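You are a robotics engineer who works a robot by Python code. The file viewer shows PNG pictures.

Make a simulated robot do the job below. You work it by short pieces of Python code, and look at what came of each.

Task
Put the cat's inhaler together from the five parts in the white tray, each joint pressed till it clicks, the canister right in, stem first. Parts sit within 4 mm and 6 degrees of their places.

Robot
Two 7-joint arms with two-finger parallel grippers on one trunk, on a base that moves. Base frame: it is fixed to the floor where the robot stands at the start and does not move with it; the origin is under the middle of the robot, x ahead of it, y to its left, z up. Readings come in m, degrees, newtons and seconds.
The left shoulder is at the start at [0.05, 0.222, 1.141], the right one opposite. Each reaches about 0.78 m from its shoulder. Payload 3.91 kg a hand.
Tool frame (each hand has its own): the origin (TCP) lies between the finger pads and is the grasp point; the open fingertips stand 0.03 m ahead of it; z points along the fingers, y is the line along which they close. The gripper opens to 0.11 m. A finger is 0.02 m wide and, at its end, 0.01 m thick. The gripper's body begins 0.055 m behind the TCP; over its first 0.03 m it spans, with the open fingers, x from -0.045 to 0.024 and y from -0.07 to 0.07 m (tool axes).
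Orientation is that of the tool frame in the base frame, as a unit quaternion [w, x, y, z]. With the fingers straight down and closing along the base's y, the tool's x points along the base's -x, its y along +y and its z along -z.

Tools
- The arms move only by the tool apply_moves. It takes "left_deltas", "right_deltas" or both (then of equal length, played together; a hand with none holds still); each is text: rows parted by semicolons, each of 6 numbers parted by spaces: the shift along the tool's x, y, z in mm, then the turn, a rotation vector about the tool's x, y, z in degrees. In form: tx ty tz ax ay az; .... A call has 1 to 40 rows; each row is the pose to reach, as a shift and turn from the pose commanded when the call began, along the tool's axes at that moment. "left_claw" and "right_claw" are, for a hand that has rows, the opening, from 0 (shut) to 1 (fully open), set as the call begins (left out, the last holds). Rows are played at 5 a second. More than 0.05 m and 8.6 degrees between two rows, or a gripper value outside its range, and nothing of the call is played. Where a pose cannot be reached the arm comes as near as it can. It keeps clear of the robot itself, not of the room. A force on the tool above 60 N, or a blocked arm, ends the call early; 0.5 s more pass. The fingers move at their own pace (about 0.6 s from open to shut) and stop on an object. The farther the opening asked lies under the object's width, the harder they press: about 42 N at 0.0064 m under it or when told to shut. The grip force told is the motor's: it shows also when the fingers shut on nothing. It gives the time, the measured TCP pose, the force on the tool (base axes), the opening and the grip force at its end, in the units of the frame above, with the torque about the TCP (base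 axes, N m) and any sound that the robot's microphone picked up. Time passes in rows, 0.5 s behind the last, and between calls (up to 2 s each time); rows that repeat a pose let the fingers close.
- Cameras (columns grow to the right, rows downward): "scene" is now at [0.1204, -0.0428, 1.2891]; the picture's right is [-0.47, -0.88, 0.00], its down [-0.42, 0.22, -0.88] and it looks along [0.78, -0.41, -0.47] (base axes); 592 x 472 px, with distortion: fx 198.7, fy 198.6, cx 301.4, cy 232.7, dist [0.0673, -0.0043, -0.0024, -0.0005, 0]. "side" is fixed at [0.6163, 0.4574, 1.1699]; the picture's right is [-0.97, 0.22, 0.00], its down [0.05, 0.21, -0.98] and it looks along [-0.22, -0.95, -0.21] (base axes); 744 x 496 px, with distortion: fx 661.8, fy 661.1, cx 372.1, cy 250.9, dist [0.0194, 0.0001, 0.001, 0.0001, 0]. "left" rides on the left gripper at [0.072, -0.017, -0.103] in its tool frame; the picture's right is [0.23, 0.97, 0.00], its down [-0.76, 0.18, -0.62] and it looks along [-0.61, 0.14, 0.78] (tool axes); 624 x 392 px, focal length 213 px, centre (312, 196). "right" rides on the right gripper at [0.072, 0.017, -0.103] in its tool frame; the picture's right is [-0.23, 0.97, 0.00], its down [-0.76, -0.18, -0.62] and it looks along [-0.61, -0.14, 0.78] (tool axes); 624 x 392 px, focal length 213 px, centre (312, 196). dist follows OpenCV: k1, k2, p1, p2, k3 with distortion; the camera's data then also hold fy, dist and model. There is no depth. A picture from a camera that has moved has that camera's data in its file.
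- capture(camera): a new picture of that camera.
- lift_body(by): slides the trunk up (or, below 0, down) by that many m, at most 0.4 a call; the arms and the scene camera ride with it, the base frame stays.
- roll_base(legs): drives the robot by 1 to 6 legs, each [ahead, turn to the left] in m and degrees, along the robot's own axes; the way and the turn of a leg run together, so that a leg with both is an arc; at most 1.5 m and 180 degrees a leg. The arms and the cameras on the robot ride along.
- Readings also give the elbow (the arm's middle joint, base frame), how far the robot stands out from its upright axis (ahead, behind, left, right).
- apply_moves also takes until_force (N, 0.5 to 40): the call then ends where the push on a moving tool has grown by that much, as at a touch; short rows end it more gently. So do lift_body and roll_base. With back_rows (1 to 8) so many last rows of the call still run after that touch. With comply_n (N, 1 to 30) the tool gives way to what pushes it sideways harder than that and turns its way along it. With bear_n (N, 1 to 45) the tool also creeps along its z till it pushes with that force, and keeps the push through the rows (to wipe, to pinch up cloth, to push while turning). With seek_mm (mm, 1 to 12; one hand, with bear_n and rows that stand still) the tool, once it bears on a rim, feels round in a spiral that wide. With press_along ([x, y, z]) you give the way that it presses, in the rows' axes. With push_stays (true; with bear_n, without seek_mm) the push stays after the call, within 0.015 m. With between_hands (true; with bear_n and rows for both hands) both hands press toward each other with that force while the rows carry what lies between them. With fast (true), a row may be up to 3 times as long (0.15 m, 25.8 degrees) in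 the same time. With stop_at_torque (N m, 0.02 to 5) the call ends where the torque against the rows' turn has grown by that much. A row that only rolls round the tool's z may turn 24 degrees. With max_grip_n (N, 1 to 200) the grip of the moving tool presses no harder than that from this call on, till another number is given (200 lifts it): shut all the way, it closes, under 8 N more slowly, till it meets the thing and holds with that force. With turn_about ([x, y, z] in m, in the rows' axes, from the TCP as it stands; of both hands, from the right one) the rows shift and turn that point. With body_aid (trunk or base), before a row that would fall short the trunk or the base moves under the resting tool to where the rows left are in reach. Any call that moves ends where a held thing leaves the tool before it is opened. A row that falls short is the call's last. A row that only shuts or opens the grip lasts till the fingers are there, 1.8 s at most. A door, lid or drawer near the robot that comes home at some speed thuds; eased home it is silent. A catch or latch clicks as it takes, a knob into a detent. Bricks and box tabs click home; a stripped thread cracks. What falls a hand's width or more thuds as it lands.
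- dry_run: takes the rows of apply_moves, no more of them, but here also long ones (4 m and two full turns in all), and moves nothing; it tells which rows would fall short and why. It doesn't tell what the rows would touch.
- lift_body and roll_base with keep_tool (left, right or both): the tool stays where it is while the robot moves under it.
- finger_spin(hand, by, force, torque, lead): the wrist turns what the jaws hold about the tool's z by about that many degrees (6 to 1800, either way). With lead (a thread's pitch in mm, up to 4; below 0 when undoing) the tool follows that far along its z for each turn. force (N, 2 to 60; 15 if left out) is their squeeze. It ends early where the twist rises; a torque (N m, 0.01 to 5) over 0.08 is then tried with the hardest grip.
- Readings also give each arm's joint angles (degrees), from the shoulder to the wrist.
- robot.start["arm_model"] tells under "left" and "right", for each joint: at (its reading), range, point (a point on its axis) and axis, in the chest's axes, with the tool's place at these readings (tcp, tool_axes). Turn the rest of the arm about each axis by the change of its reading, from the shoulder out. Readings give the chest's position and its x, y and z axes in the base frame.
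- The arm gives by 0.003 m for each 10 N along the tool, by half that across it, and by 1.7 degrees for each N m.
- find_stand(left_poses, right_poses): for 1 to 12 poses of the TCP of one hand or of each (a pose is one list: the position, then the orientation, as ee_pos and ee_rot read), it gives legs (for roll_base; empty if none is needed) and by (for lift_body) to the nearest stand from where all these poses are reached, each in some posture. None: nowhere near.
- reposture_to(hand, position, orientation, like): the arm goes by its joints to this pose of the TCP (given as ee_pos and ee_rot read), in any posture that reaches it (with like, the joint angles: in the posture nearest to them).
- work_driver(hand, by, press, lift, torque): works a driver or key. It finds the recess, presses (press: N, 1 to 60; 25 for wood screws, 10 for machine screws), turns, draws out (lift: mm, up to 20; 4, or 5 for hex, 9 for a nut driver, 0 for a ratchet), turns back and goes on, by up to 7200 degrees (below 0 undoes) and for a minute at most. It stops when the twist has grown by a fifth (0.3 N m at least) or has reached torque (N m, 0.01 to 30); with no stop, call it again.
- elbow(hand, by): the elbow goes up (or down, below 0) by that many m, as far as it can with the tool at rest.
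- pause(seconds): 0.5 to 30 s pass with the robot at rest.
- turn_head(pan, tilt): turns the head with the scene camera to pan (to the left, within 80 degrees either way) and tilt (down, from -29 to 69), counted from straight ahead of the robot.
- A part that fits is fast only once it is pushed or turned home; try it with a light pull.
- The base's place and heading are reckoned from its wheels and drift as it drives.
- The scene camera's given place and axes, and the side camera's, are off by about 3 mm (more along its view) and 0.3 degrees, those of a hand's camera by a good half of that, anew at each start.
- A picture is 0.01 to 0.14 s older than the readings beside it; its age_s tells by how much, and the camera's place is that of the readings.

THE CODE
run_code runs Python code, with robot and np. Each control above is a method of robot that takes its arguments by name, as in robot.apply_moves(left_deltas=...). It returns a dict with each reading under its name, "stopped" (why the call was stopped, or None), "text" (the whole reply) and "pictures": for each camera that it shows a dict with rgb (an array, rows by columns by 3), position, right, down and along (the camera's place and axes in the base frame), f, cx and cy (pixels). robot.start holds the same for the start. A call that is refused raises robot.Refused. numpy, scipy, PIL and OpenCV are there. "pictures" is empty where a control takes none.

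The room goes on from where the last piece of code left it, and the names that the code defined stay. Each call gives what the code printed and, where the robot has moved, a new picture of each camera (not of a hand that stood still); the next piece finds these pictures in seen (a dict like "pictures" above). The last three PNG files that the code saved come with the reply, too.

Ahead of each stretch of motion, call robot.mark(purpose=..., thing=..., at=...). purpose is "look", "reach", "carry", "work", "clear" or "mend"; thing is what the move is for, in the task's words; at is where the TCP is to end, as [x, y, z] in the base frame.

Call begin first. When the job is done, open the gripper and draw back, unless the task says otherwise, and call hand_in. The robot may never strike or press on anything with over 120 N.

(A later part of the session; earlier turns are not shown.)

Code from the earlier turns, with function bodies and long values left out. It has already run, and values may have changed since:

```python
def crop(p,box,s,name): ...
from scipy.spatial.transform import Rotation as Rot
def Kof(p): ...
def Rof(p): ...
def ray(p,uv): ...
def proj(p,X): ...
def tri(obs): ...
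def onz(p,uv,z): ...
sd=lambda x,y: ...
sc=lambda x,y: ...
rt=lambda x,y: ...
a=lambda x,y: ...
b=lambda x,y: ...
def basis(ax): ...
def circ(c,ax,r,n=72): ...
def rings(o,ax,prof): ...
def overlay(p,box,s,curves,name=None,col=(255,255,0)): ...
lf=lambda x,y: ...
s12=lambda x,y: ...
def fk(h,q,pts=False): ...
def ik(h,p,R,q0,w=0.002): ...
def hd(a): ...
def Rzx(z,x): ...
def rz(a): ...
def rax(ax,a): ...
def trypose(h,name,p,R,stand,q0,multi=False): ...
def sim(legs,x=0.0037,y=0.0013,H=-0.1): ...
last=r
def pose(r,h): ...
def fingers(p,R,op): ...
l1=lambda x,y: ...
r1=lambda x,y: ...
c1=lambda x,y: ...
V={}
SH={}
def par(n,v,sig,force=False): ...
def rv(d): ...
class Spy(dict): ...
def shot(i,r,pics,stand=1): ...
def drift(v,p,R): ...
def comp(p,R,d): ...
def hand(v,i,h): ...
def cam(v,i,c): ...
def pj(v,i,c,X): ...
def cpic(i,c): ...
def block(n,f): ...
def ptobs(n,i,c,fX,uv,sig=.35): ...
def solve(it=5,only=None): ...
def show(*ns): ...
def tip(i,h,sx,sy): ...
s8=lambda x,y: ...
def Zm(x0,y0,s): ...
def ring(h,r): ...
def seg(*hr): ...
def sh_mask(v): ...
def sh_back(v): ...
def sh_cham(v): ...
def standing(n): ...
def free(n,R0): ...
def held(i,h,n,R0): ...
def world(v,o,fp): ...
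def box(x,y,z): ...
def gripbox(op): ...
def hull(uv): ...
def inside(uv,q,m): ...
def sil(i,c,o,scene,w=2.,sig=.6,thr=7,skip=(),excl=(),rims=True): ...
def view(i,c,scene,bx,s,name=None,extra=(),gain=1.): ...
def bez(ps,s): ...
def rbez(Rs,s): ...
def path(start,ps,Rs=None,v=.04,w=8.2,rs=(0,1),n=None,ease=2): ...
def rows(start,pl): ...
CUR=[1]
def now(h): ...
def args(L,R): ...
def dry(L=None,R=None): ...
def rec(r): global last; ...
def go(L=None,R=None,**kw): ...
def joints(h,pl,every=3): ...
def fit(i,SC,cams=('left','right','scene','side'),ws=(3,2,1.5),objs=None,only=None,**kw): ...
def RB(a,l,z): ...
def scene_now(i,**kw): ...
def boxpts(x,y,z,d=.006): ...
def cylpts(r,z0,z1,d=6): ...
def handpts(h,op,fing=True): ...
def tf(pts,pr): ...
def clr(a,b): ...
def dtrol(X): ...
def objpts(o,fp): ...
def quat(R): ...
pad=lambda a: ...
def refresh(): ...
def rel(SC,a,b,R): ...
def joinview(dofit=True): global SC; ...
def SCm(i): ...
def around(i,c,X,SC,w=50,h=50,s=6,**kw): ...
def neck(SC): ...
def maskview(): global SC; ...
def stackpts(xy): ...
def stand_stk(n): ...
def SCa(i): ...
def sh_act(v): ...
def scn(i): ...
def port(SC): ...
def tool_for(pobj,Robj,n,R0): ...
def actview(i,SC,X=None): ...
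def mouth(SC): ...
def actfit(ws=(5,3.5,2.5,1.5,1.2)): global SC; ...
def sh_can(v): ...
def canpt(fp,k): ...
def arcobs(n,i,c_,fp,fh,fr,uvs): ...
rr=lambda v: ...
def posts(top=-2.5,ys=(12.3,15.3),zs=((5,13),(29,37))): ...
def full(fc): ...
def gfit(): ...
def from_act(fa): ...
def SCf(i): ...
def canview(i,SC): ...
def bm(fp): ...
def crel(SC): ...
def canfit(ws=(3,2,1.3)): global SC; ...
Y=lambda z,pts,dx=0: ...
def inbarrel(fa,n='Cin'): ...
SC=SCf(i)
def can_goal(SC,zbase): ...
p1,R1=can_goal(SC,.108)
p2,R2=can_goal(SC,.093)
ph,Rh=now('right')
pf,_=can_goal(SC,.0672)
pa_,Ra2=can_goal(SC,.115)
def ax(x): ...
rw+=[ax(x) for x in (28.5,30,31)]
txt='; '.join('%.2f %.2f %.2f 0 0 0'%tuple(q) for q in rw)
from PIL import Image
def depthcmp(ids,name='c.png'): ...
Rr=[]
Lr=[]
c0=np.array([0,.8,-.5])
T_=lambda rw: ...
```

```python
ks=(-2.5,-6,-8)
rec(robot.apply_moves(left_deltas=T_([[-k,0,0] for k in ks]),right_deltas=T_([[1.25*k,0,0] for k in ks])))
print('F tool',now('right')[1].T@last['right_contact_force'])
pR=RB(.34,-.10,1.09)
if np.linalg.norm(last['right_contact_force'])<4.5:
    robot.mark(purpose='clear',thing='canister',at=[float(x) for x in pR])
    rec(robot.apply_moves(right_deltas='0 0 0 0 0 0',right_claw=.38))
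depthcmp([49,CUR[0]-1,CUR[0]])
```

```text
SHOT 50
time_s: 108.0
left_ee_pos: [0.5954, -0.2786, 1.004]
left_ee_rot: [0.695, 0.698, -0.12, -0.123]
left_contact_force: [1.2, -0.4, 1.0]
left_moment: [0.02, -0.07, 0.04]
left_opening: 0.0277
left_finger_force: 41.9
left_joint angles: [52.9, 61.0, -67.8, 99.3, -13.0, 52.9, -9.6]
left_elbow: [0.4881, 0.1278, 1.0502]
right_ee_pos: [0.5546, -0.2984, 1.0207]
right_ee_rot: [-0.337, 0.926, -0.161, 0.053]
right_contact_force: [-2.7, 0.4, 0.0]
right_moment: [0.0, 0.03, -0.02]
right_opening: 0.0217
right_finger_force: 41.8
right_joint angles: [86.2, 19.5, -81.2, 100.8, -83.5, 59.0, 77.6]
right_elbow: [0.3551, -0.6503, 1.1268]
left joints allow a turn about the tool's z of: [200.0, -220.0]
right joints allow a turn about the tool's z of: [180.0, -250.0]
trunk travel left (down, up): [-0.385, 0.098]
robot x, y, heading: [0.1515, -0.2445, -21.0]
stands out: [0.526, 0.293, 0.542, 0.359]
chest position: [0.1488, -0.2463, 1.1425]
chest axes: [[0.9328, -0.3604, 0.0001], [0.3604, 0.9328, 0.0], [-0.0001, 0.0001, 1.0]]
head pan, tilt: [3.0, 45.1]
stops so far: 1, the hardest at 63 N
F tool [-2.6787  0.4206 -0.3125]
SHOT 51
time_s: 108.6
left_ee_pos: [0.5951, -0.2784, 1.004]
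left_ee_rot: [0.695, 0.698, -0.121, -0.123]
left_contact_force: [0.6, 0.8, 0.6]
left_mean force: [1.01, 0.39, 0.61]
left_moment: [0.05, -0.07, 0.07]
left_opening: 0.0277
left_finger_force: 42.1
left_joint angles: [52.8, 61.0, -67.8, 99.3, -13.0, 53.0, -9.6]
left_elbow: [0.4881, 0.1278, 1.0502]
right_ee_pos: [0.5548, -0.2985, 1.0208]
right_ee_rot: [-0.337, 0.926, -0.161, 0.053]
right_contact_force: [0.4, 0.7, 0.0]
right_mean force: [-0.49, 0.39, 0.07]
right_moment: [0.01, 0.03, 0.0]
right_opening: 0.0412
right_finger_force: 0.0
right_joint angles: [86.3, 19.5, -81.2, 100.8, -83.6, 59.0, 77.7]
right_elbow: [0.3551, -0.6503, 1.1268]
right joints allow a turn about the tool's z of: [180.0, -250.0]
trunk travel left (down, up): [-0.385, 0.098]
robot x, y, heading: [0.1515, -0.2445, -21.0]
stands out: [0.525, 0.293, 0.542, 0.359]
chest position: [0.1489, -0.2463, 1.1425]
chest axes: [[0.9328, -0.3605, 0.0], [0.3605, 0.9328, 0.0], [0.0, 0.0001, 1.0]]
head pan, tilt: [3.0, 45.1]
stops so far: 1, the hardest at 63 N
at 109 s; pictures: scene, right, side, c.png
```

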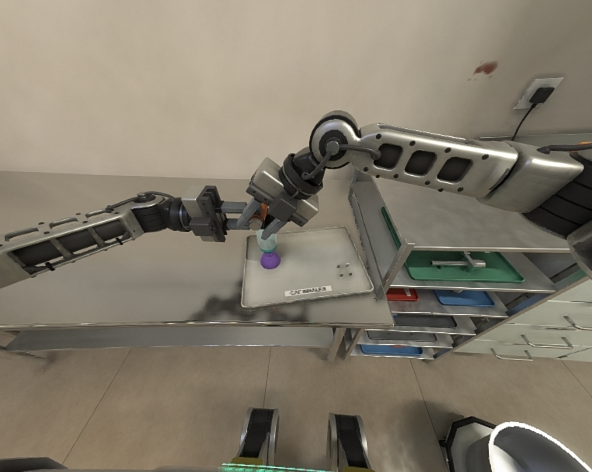

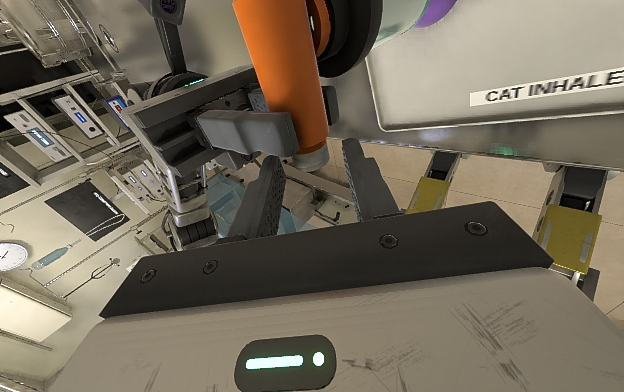

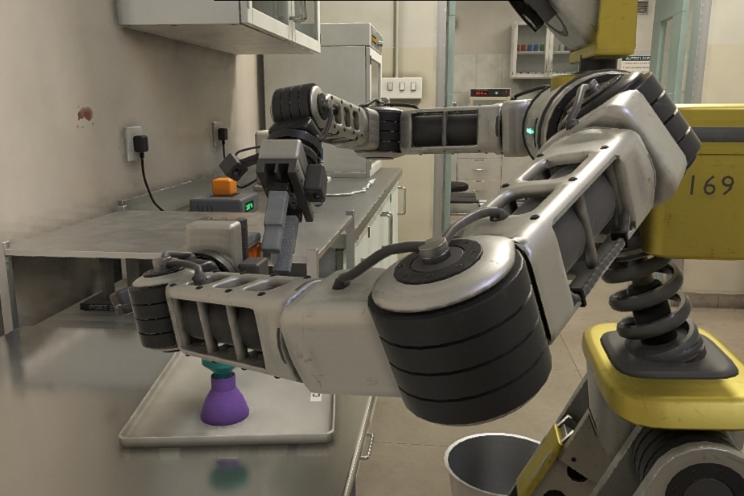

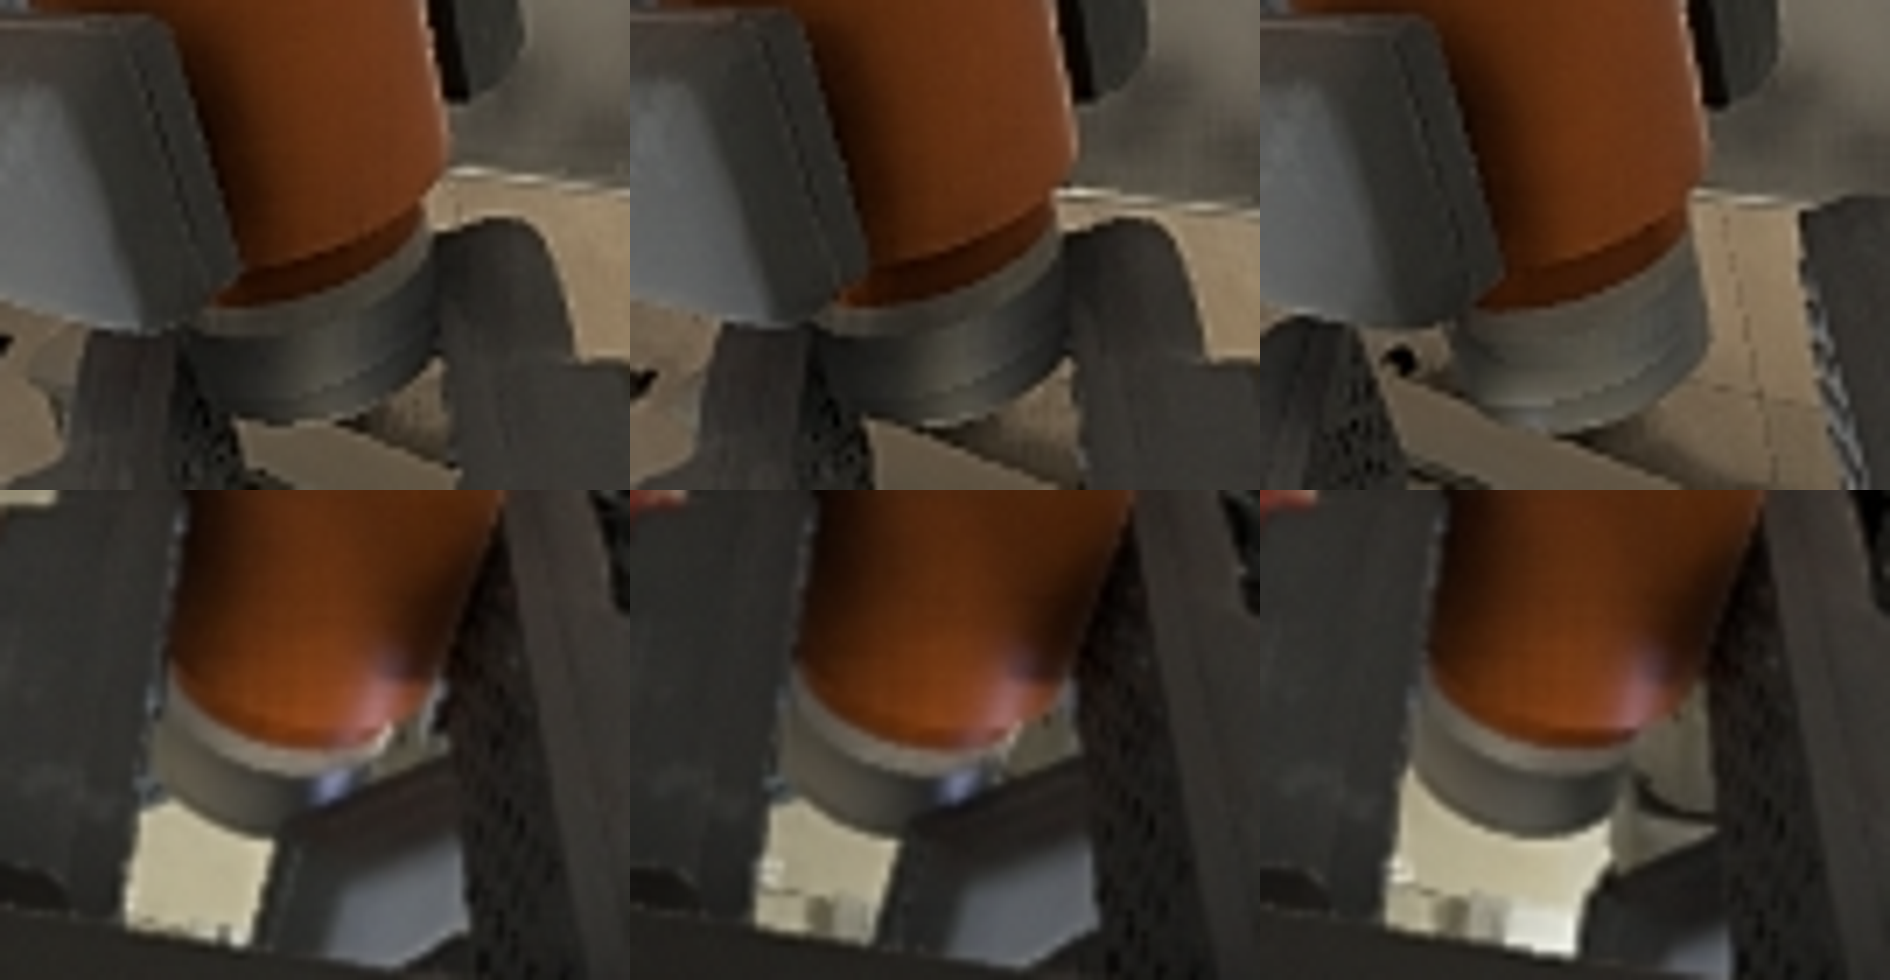

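```python
refresh()
ph,Rh=now('right')
PR=path((ph,Rh),[ph+Rh@np.array([-.05,0,-.03]),pR],v=.04)
print(dry(R=PR))
i=CUR[0];SC=SCf(i);SC['can']=inbarrel(SC['act'])
for k in SC: print(k,np.round(SC[k](V)[0],4),np.round(SC[k](V)[1][:,2],4))
around(i,'side',SC['mask'](V)[0]+[0,0,.03],SC,45,45,9,name='a.png')
```

```text
0 8 every row is in reach
None
can [ 0.5625 -0.2867  1.0036] [ 0.9392 -0.3419  0.0326]
cham [ 0.6256 -0.3102  0.9676] [-0.0014  0.0044 -1.    ]
mask [ 0.6254 -0.3095  0.8038] [ 0.0014 -0.0044  1.    ]
back [ 0.6256 -0.3101  0.9582] [ 0.0014 -0.0044  1.    ]
act [ 0.6258 -0.3101  1.0046] [-0.9381  0.3463 -0.001 ]
at 109 s; pictures: scene, side, a.png
```

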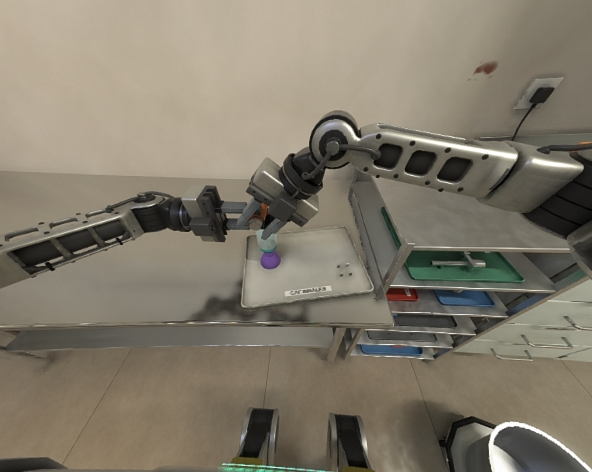

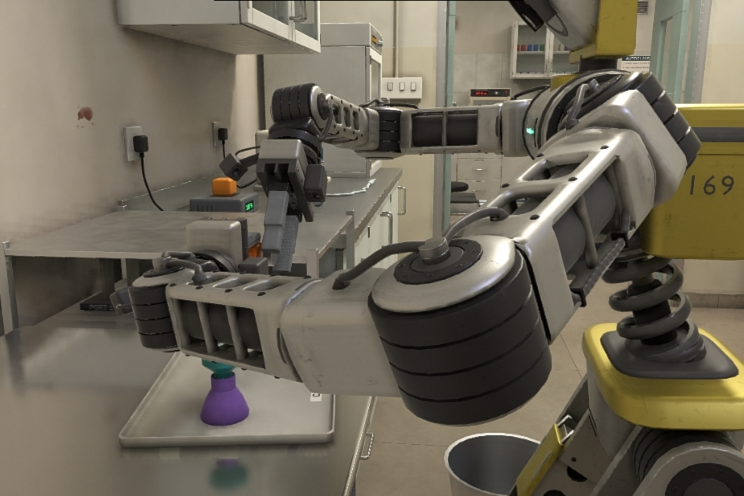

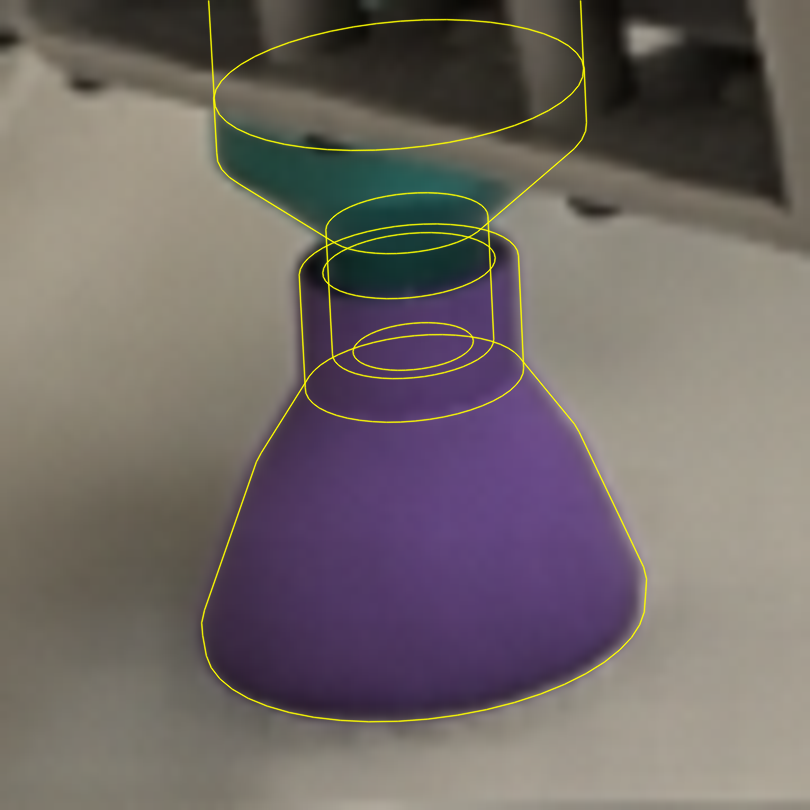

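```python
O=np.vstack([objpts(k,SC[k]) for k in SC]);HL=tf(handpts('left',.04),now('left'))
print([ (round(clr(tf(handpts('right',.041),q),O)*1e3),round(clr(tf(handpts('right',.041),q),HL)*1e3),round(dtrol(tf(handpts('right',.041),q))*1e3)) for q in PR])
joints('right',PR,2)
ok=min(clr(tf(handpts('right',.041),q),np.vstack([O,HL])) for q in PR)>.005
if ok:
    go(L=[now('left')],R=PR,left_claw=.36)
    i=CUR[0]
    Image.fromarray(np.hstack([np.array(Image.fromarray(np.asarray(SH[j]['pics']['left']['rgb']).astype('uint8')).crop((180,0,420,250)).resize((840,875),Image.BICUBIC)) for j in (i-1,i)])).save('c.png')
```

```text
[(9, 15, 235), (20, 33, 227), (48, 52, 212), (79, 78, 196), (112, 109, 180), (146, 142, 169), (169, 165, 166), (181, 177, 165)]
0 [ 0.544 -0.301  1.026] [ 87  21 -81 104 -84  59  79] 0.0 0.0 [ 0.35 -0.66  1.13]
2 [ 0.5   -0.337  1.049] [ 88  31 -78 115 -80  61  82] 0.0 0.0 [ 0.31 -0.69  1.14]
4 [ 0.462 -0.396  1.071] [ 89  45 -73 122 -72  65  76] 0.0 0.0 [ 0.26 -0.74  1.14]
6 [ 0.436 -0.45   1.087] [ 88  56 -69 124 -64  70  68] 0.0 0.0 [ 0.2  -0.76  1.14]
7 [ 0.431 -0.461  1.09 ] [ 88  58 -68 124 -62  71  66] 0.0 0.0 [ 0.19 -0.76  1.14]
Traceback (most recent call last):
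  File "code82", line 6, in <module>
    go(L=[now('left')],R=PR,left_claw=.36)
    ~~^^^^^^^^^^^^^^^^^^^^^^^^^^^^^^^^^^^^
  File "code13", line 49, in go
    def go(L=None,R=None,**kw): return rec(robot.apply_moves(**args(L,R),**kw))
                                       ~~~^^^^^^^^^^^^^^^^^^^^^^^^^^^^^^^^^^^^^
  File "code13", line 48, in rec
    CUR[0]+=1;shot(CUR[0],r,pics);print('SHOT',CUR[0]);print(r['text']);return r
              ~~~~^^^^^^^^^^^^^^^
TypeError: list indices must be integers or slices, not str
at 111 s; pictures: scene, right, left, side
```

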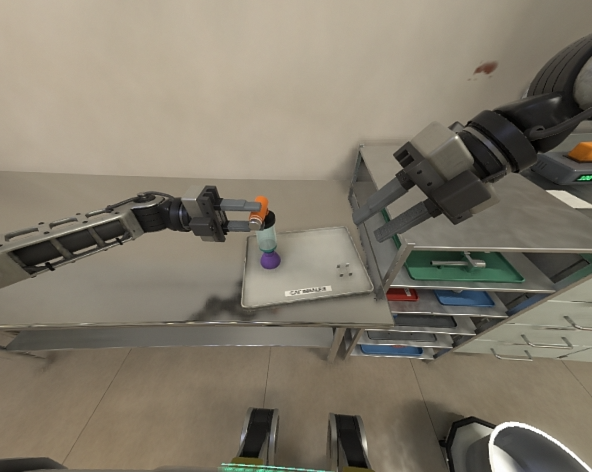

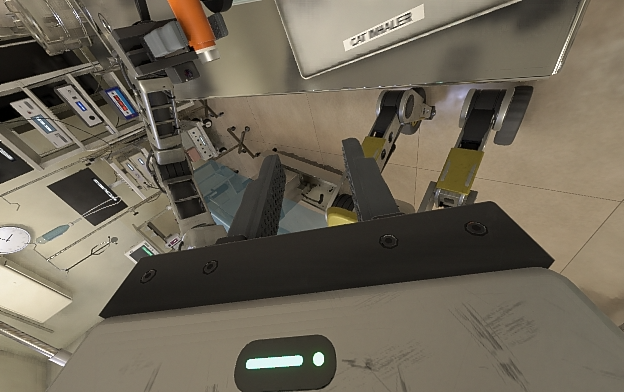

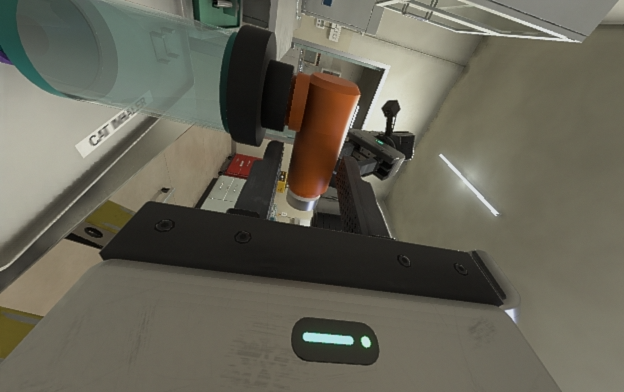

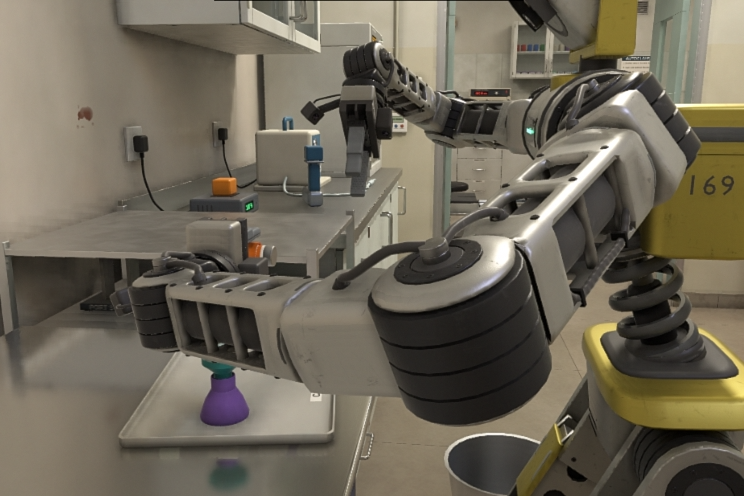

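```python
print(last['text'])
PR={}
pics=dict(last['pictures'])
for c in('left','right','scene','side'):
    if c not in pics: pics[c]=seen[c]
shot(CUR[0],last,pics)
i=CUR[0];print(i)
Image.fromarray(np.hstack([np.array(Image.fromarray(np.asarray(SH[j]['pics']['left']['rgb']).astype('uint8')).crop((180,0,420,250)).resize((840,875),Image.BICUBIC)) for j in (i-1,i)])).save('c.png')
pl_,Rl_=now('left')
pLe=pl_+Rl_@np.array([-.02,.03,-.16])
wayL=path((pl_,Rl_),[pl_+Rl_@np.array([-.007,0,-.05]),pl_+Rl_@np.array([-.014,0,-.12]),pLe],v=.035)
print([(round(clr(tf(handpts('left',.0396),q),O)*1e3,1),np.round(Rl_.T@(q[0]-pl_)*1e3,1)) for q in wayL])
dry(L=wayL);joints('left',wayL,2)
```

```text
time_s: 110.7
left_ee_pos: [0.5952, -0.2783, 1.0039]
left_ee_rot: [0.695, 0.698, -0.121, -0.123]
left_contact_force: [-0.3, 0.0, -0.8]
left_moment: [0.0, 0.01, -0.03]
left_opening: 0.0396
left_finger_force: 0.0
left_joint angles: [52.8, 61.0, -67.8, 99.3, -13.0, 53.0, -9.6]
left_elbow: [0.4886, 0.1289, 1.0538]
right_ee_pos: [0.4313, -0.4584, 1.0884]
right_ee_rot: [-0.337, 0.926, -0.16, 0.054]
right_contact_force: [0.1, 0.5, 0.5]
right_moment: [0.0, -0.01, 0.0]
right_opening: 0.0412
right_finger_force: 0.1
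right_joint angles: [86.9, 58.1, -66.7, 124.4, -63.0, 71.3, 66.1]
right_elbow: [0.1899, -0.7594, 1.1398]
left joints allow a turn about the tool's z of: [200.0, -220.0]
right joints allow a turn about the tool's z of: [110.0, -240.0]
trunk travel left (down, up): [-0.385, 0.098]
robot x, y, heading: [0.1515, -0.2445, -21.0]
stands out: [0.525, 0.293, 0.542, 0.531]
chest position: [0.149, -0.2463, 1.1425]
chest axes: [[0.9328, -0.3605, -0.0001], [0.3605, 0.9328, -0.0001], [0.0001, 0.0001, 1.0]]
head pan, tilt: [3.0, 45.1]
stops so far: 1, the hardest at 63 N
52
[(np.float64(3.8), array([ -1.5,   0. , -11. ])), (np.float64(13.0), array([ -4.3,   0.3, -33. ])), (np.float64(39.7), array([ -8.3,   1.9, -66.1])), (np.float64(70.6), array([-12.2,   6.1, -98.9])), (np.float64(102.4), array([ -16. ,   14.6, -130.8])), (np.float64(123.5), array([ -18.7,   23.9, -150.8])), (np.float64(133.8), array([ -20.,   30., -160.]))]
7 0 every row is in reach
0 [ 0.598 -0.267  1.004] [ 52  62 -67  99 -12  55 -10] 0.0 0.0 [0.49 0.13 1.05]
2 [ 0.61  -0.213  1.007] [ 51  69 -66  96  -9  63 -13] 0.0 0.0 [0.47 0.16 1.07]
4 [ 0.625 -0.15   1.019] [ 51  75 -65  91  -7  74 -13] 0.0 0.0 [0.45 0.18 1.09]
6 [ 0.631 -0.121  1.035] [ 51  77 -64  88  -5  79 -12] 0.0 0.0 [0.44 0.19 1.1 ]
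at 111 s; pictures: scene, side, c.png
```

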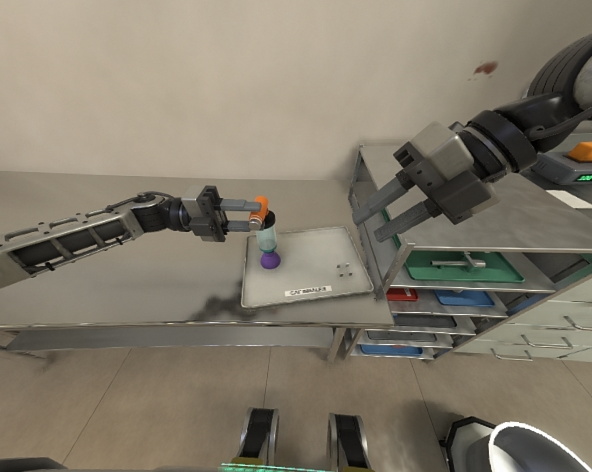

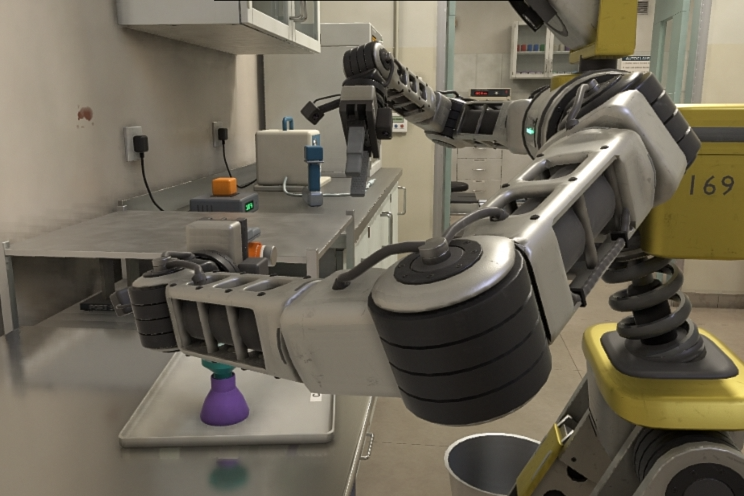

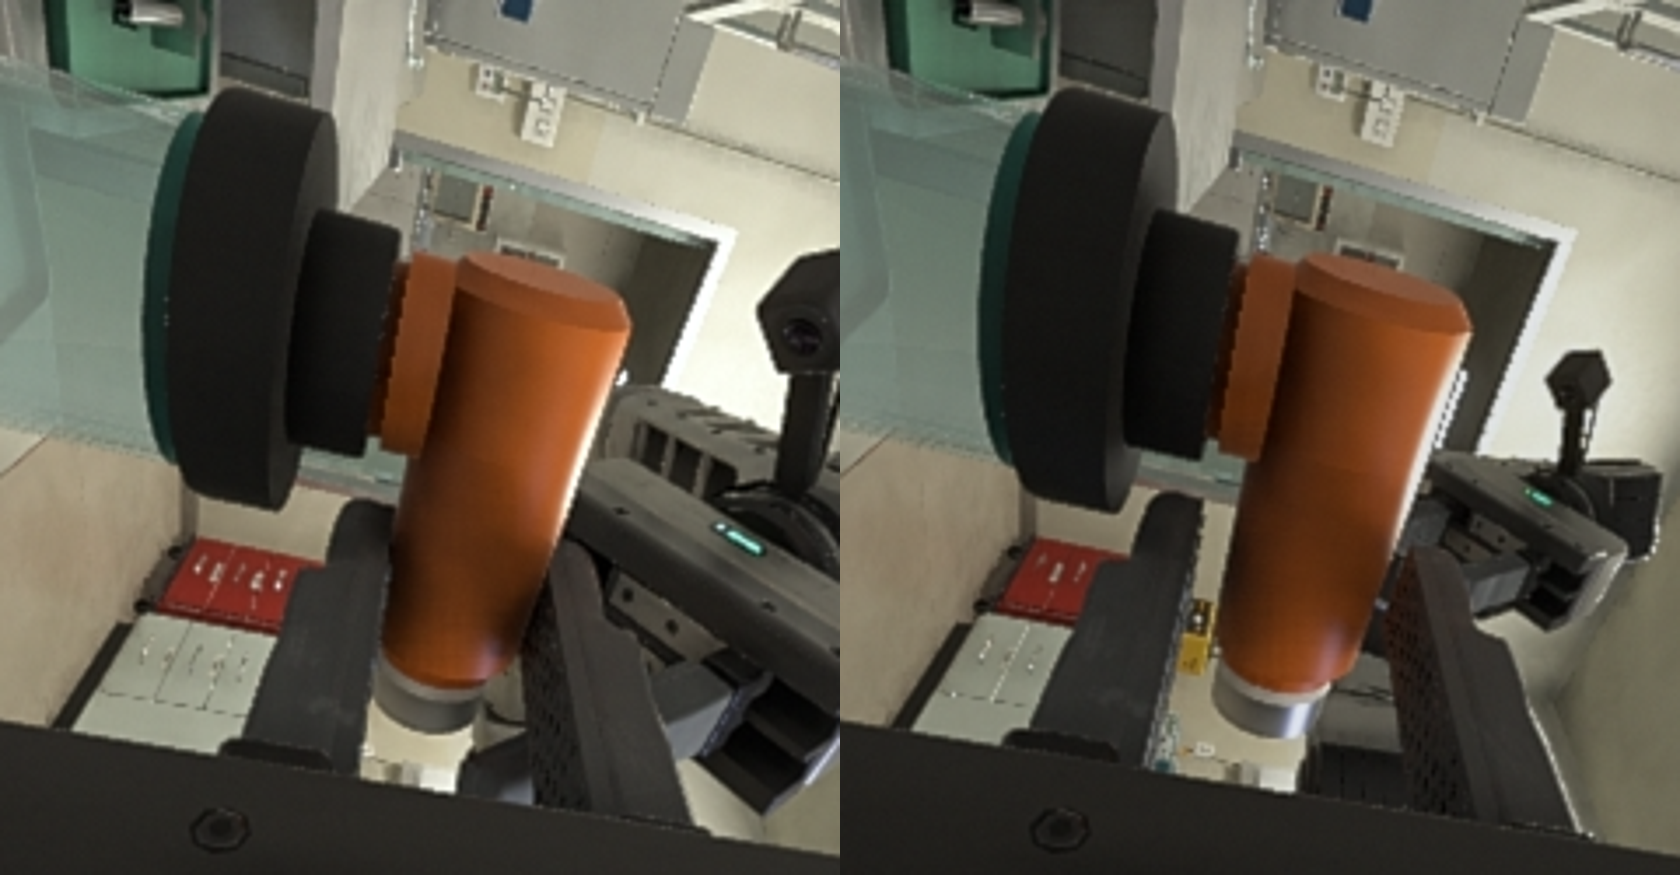

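```python
robot.mark(purpose='clear',thing="assembled cat's inhaler",at=[float(x) for x in pLe])
wayL=path((pl_,Rl_),[pl_+Rl_@np.array([-.007,0,-.05]),pl_+Rl_@np.array([-.014,0,-.12]),pLe],v=.03,ease=3)
go(L=wayL)
i=CUR[0]
def up(c,b,s): 
    im=Image.fromarray(np.asarray(SH[i]['pics'][c]['rgb']).astype('uint8')).crop(b);return im.resize((im.width*s,im.height*s),Image.BICUBIC)
up('left',(90,10,330,160),6).save('a.png');up('scene',(225,180,385,320),6).save('b.png')
```

```text
SHOT 53
time_s: 113.0
left_ee_pos: [0.6311, -0.1208, 1.0355]
left_ee_rot: [0.695, 0.698, -0.12, -0.123]
left_contact_force: [-0.7, -0.2, 0.1]
left_moment: [-0.02, -0.02, 0.02]
left_opening: 0.0396
left_finger_force: 0.0
left_joint angles: [49.5, 77.4, -61.7, 88.6, -5.9, 79.0, -11.6]
left_elbow: [0.4432, 0.1862, 1.0944]
right_ee_pos: [0.4311, -0.4588, 1.0886]
right_ee_rot: [-0.337, 0.926, -0.161, 0.053]
right_contact_force: [0.2, 0.0, -0.3]
right_moment: [-0.03, 0.0, 0.02]
right_opening: 0.0412
right_finger_force: 0.1
right_joint angles: [86.9, 58.1, -66.7, 124.4, -62.9, 71.4, 66.1]
right_elbow: [0.1899, -0.7594, 1.1398]
left joints allow a turn about the tool's z of: [200.0, -190.0]
trunk travel left (down, up): [-0.385, 0.098]
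robot x, y, heading: [0.1515, -0.2445, -21.0]
stands out: [0.502, 0.293, 0.564, 0.532]
chest position: [0.1489, -0.2464, 1.1425]
chest axes: [[0.9328, -0.3605, 0.0], [0.3605, 0.9328, 0.0], [0.0, 0.0, 1.0]]
head pan, tilt: [3.0, 45.1]
stops so far: 1, the hardest at 63 N
at 113 s; pictures: scene, left, side, a.png, b.png
```

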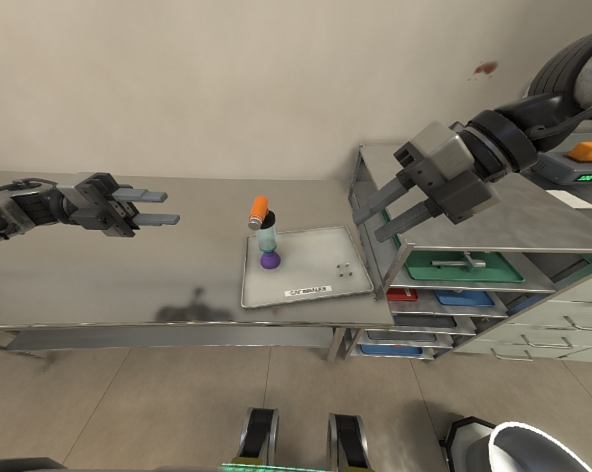

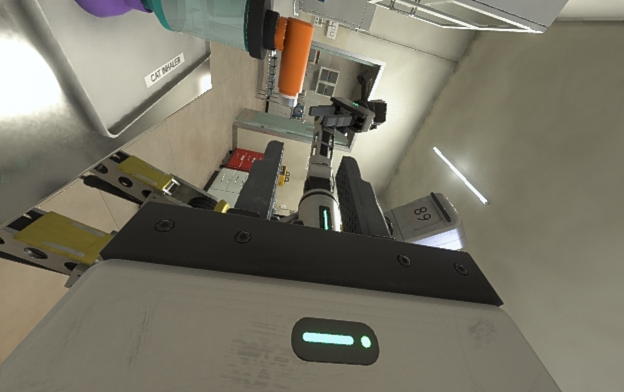

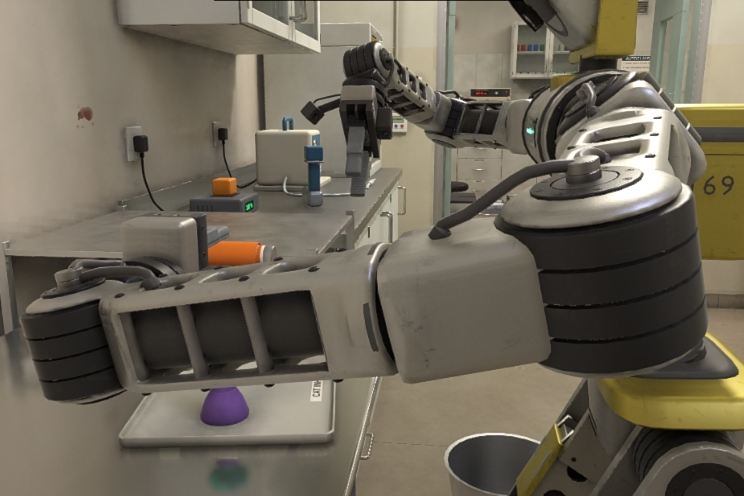

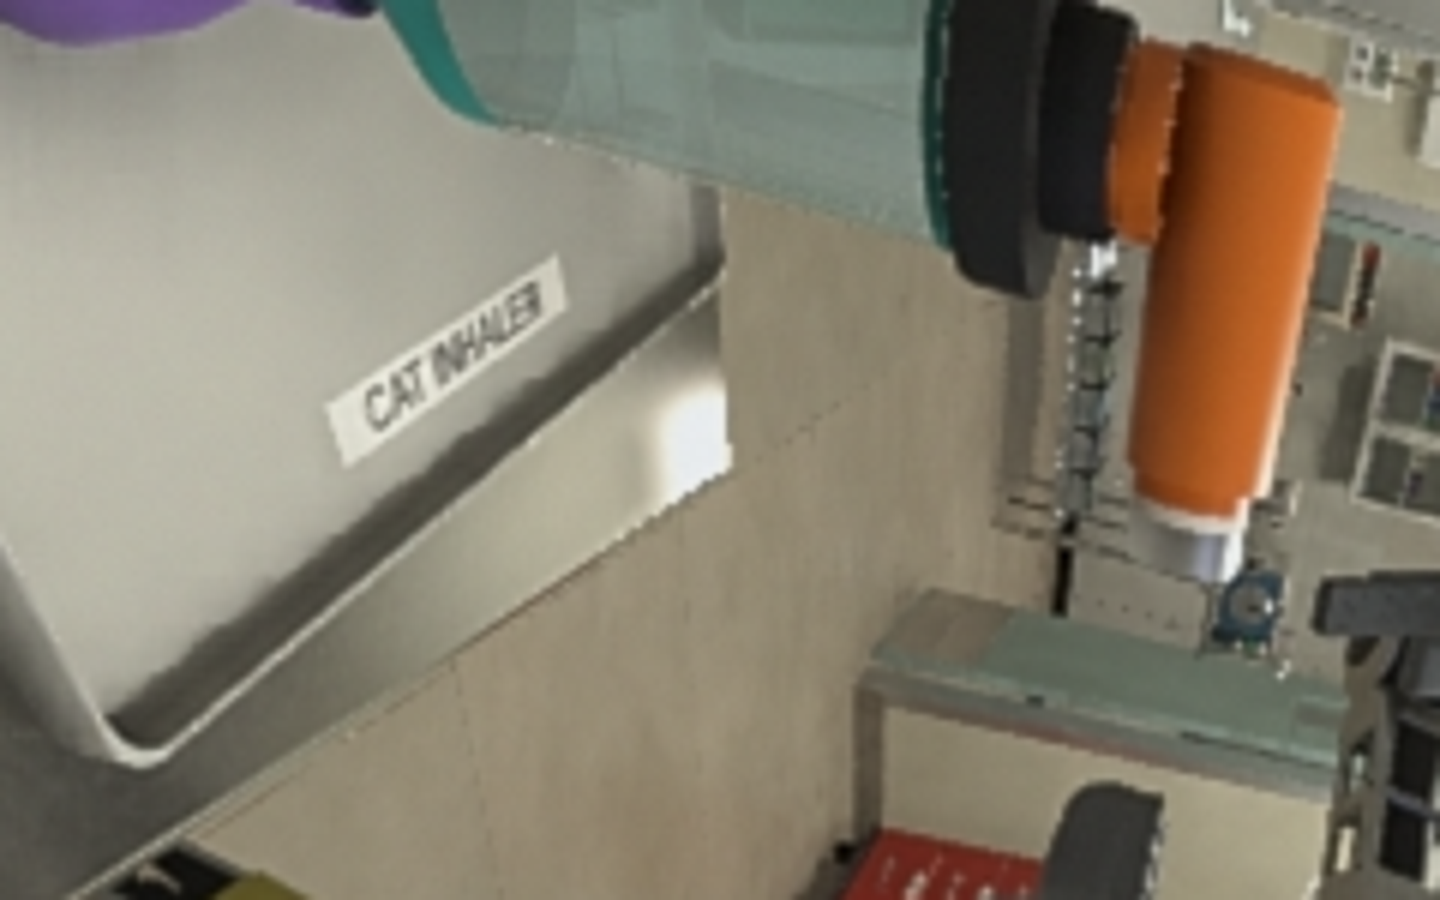

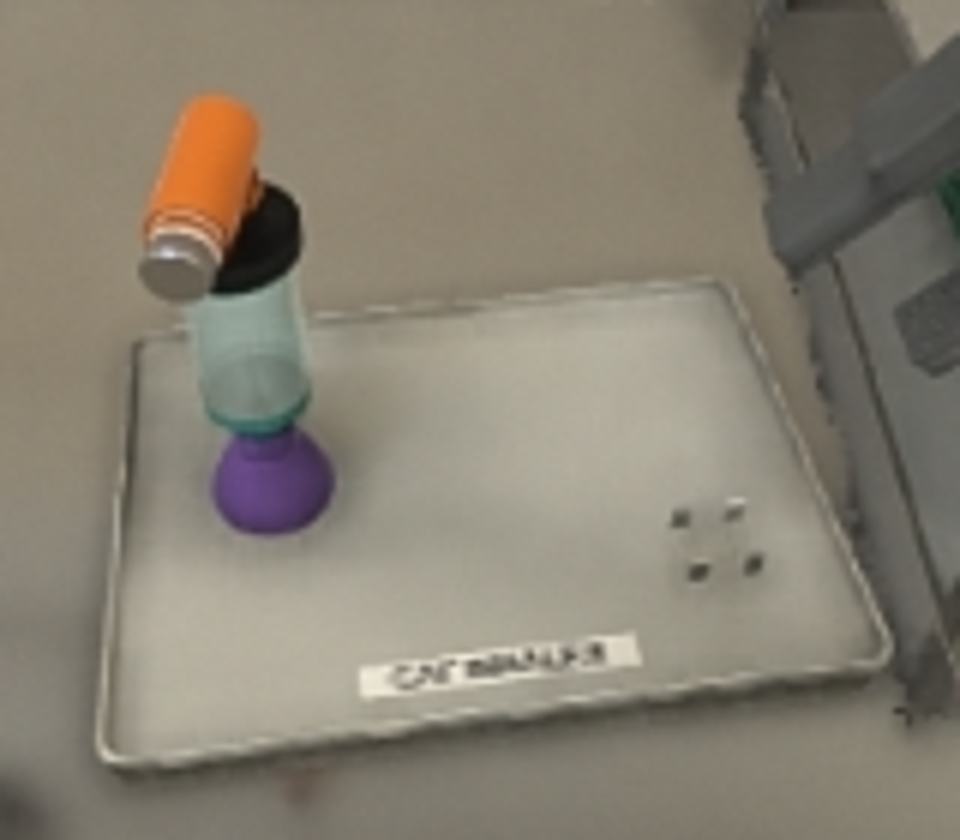

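```python
S_=dict(SC)
mid=SC['can'](V)[0]+SC['can'](V)[1][:,2]*.025
around(53,'left',mid,S_,38,50,10,name='a.png')
around(53,'side',mid,S_,50,28,12,name='b.png')
Image.fromarray(np.hstack([np.array(Image.fromarray(np.asarray(SH[j]['pics']['right']['rgb']).astype('uint8')).crop((170,10,240,75)).resize((770,715),Image.BICUBIC)) for j in (52,53)])).save('c.png')
```

```text
at 113 s; pictures: a.png, b.png, c.png
```

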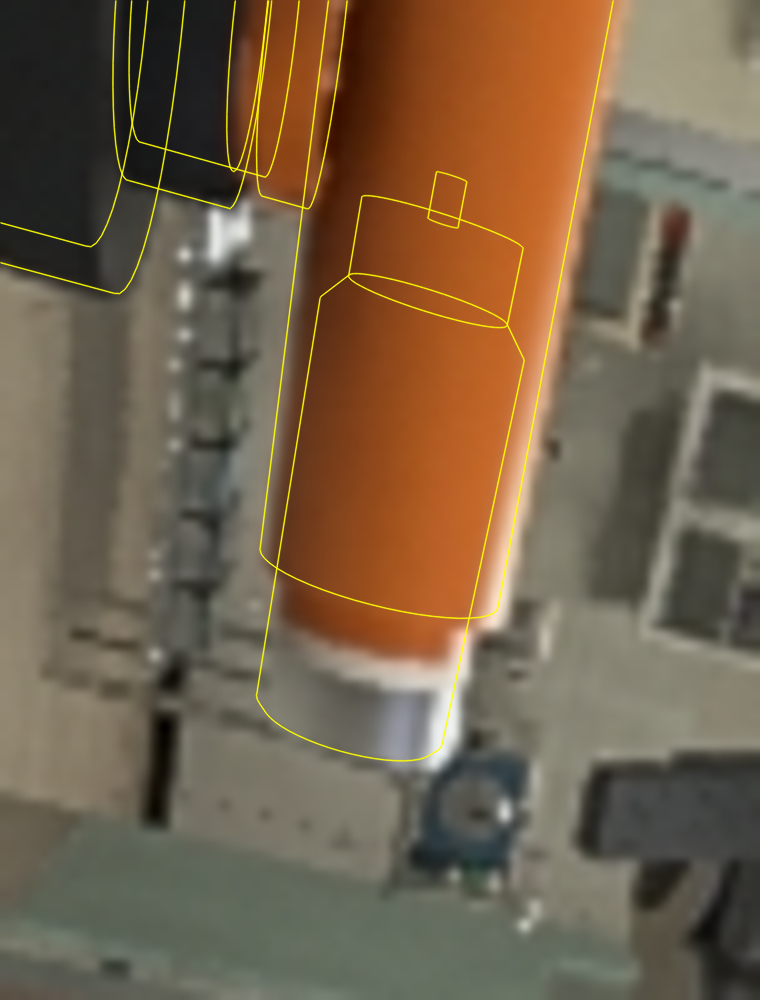

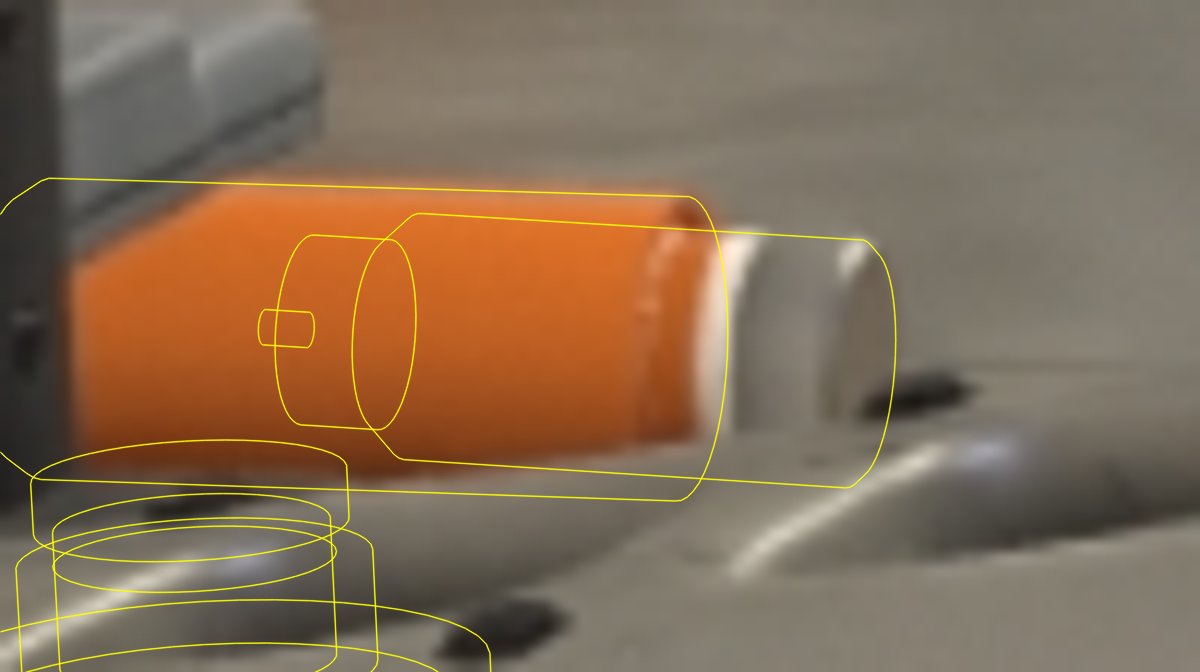

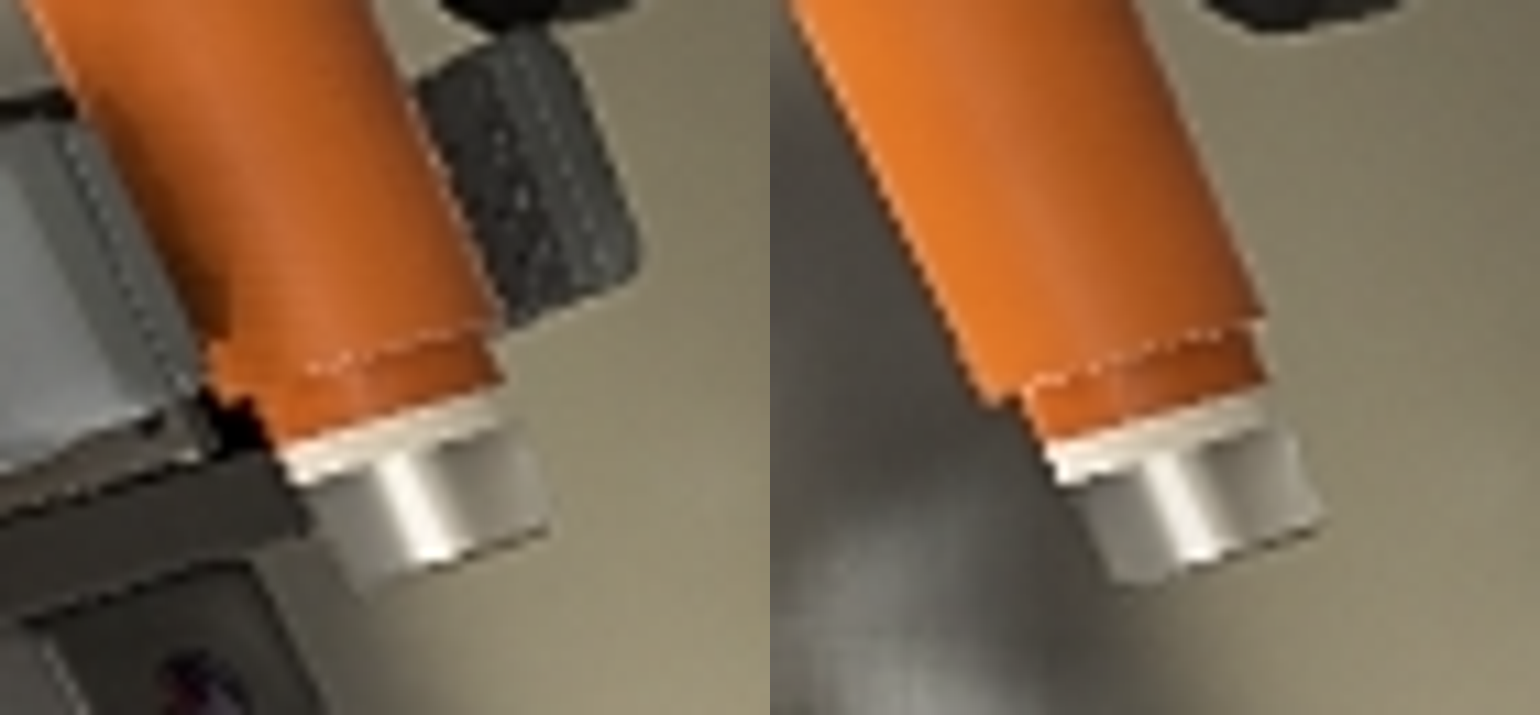

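Request:
hand_in()

```text
Handed in.
```

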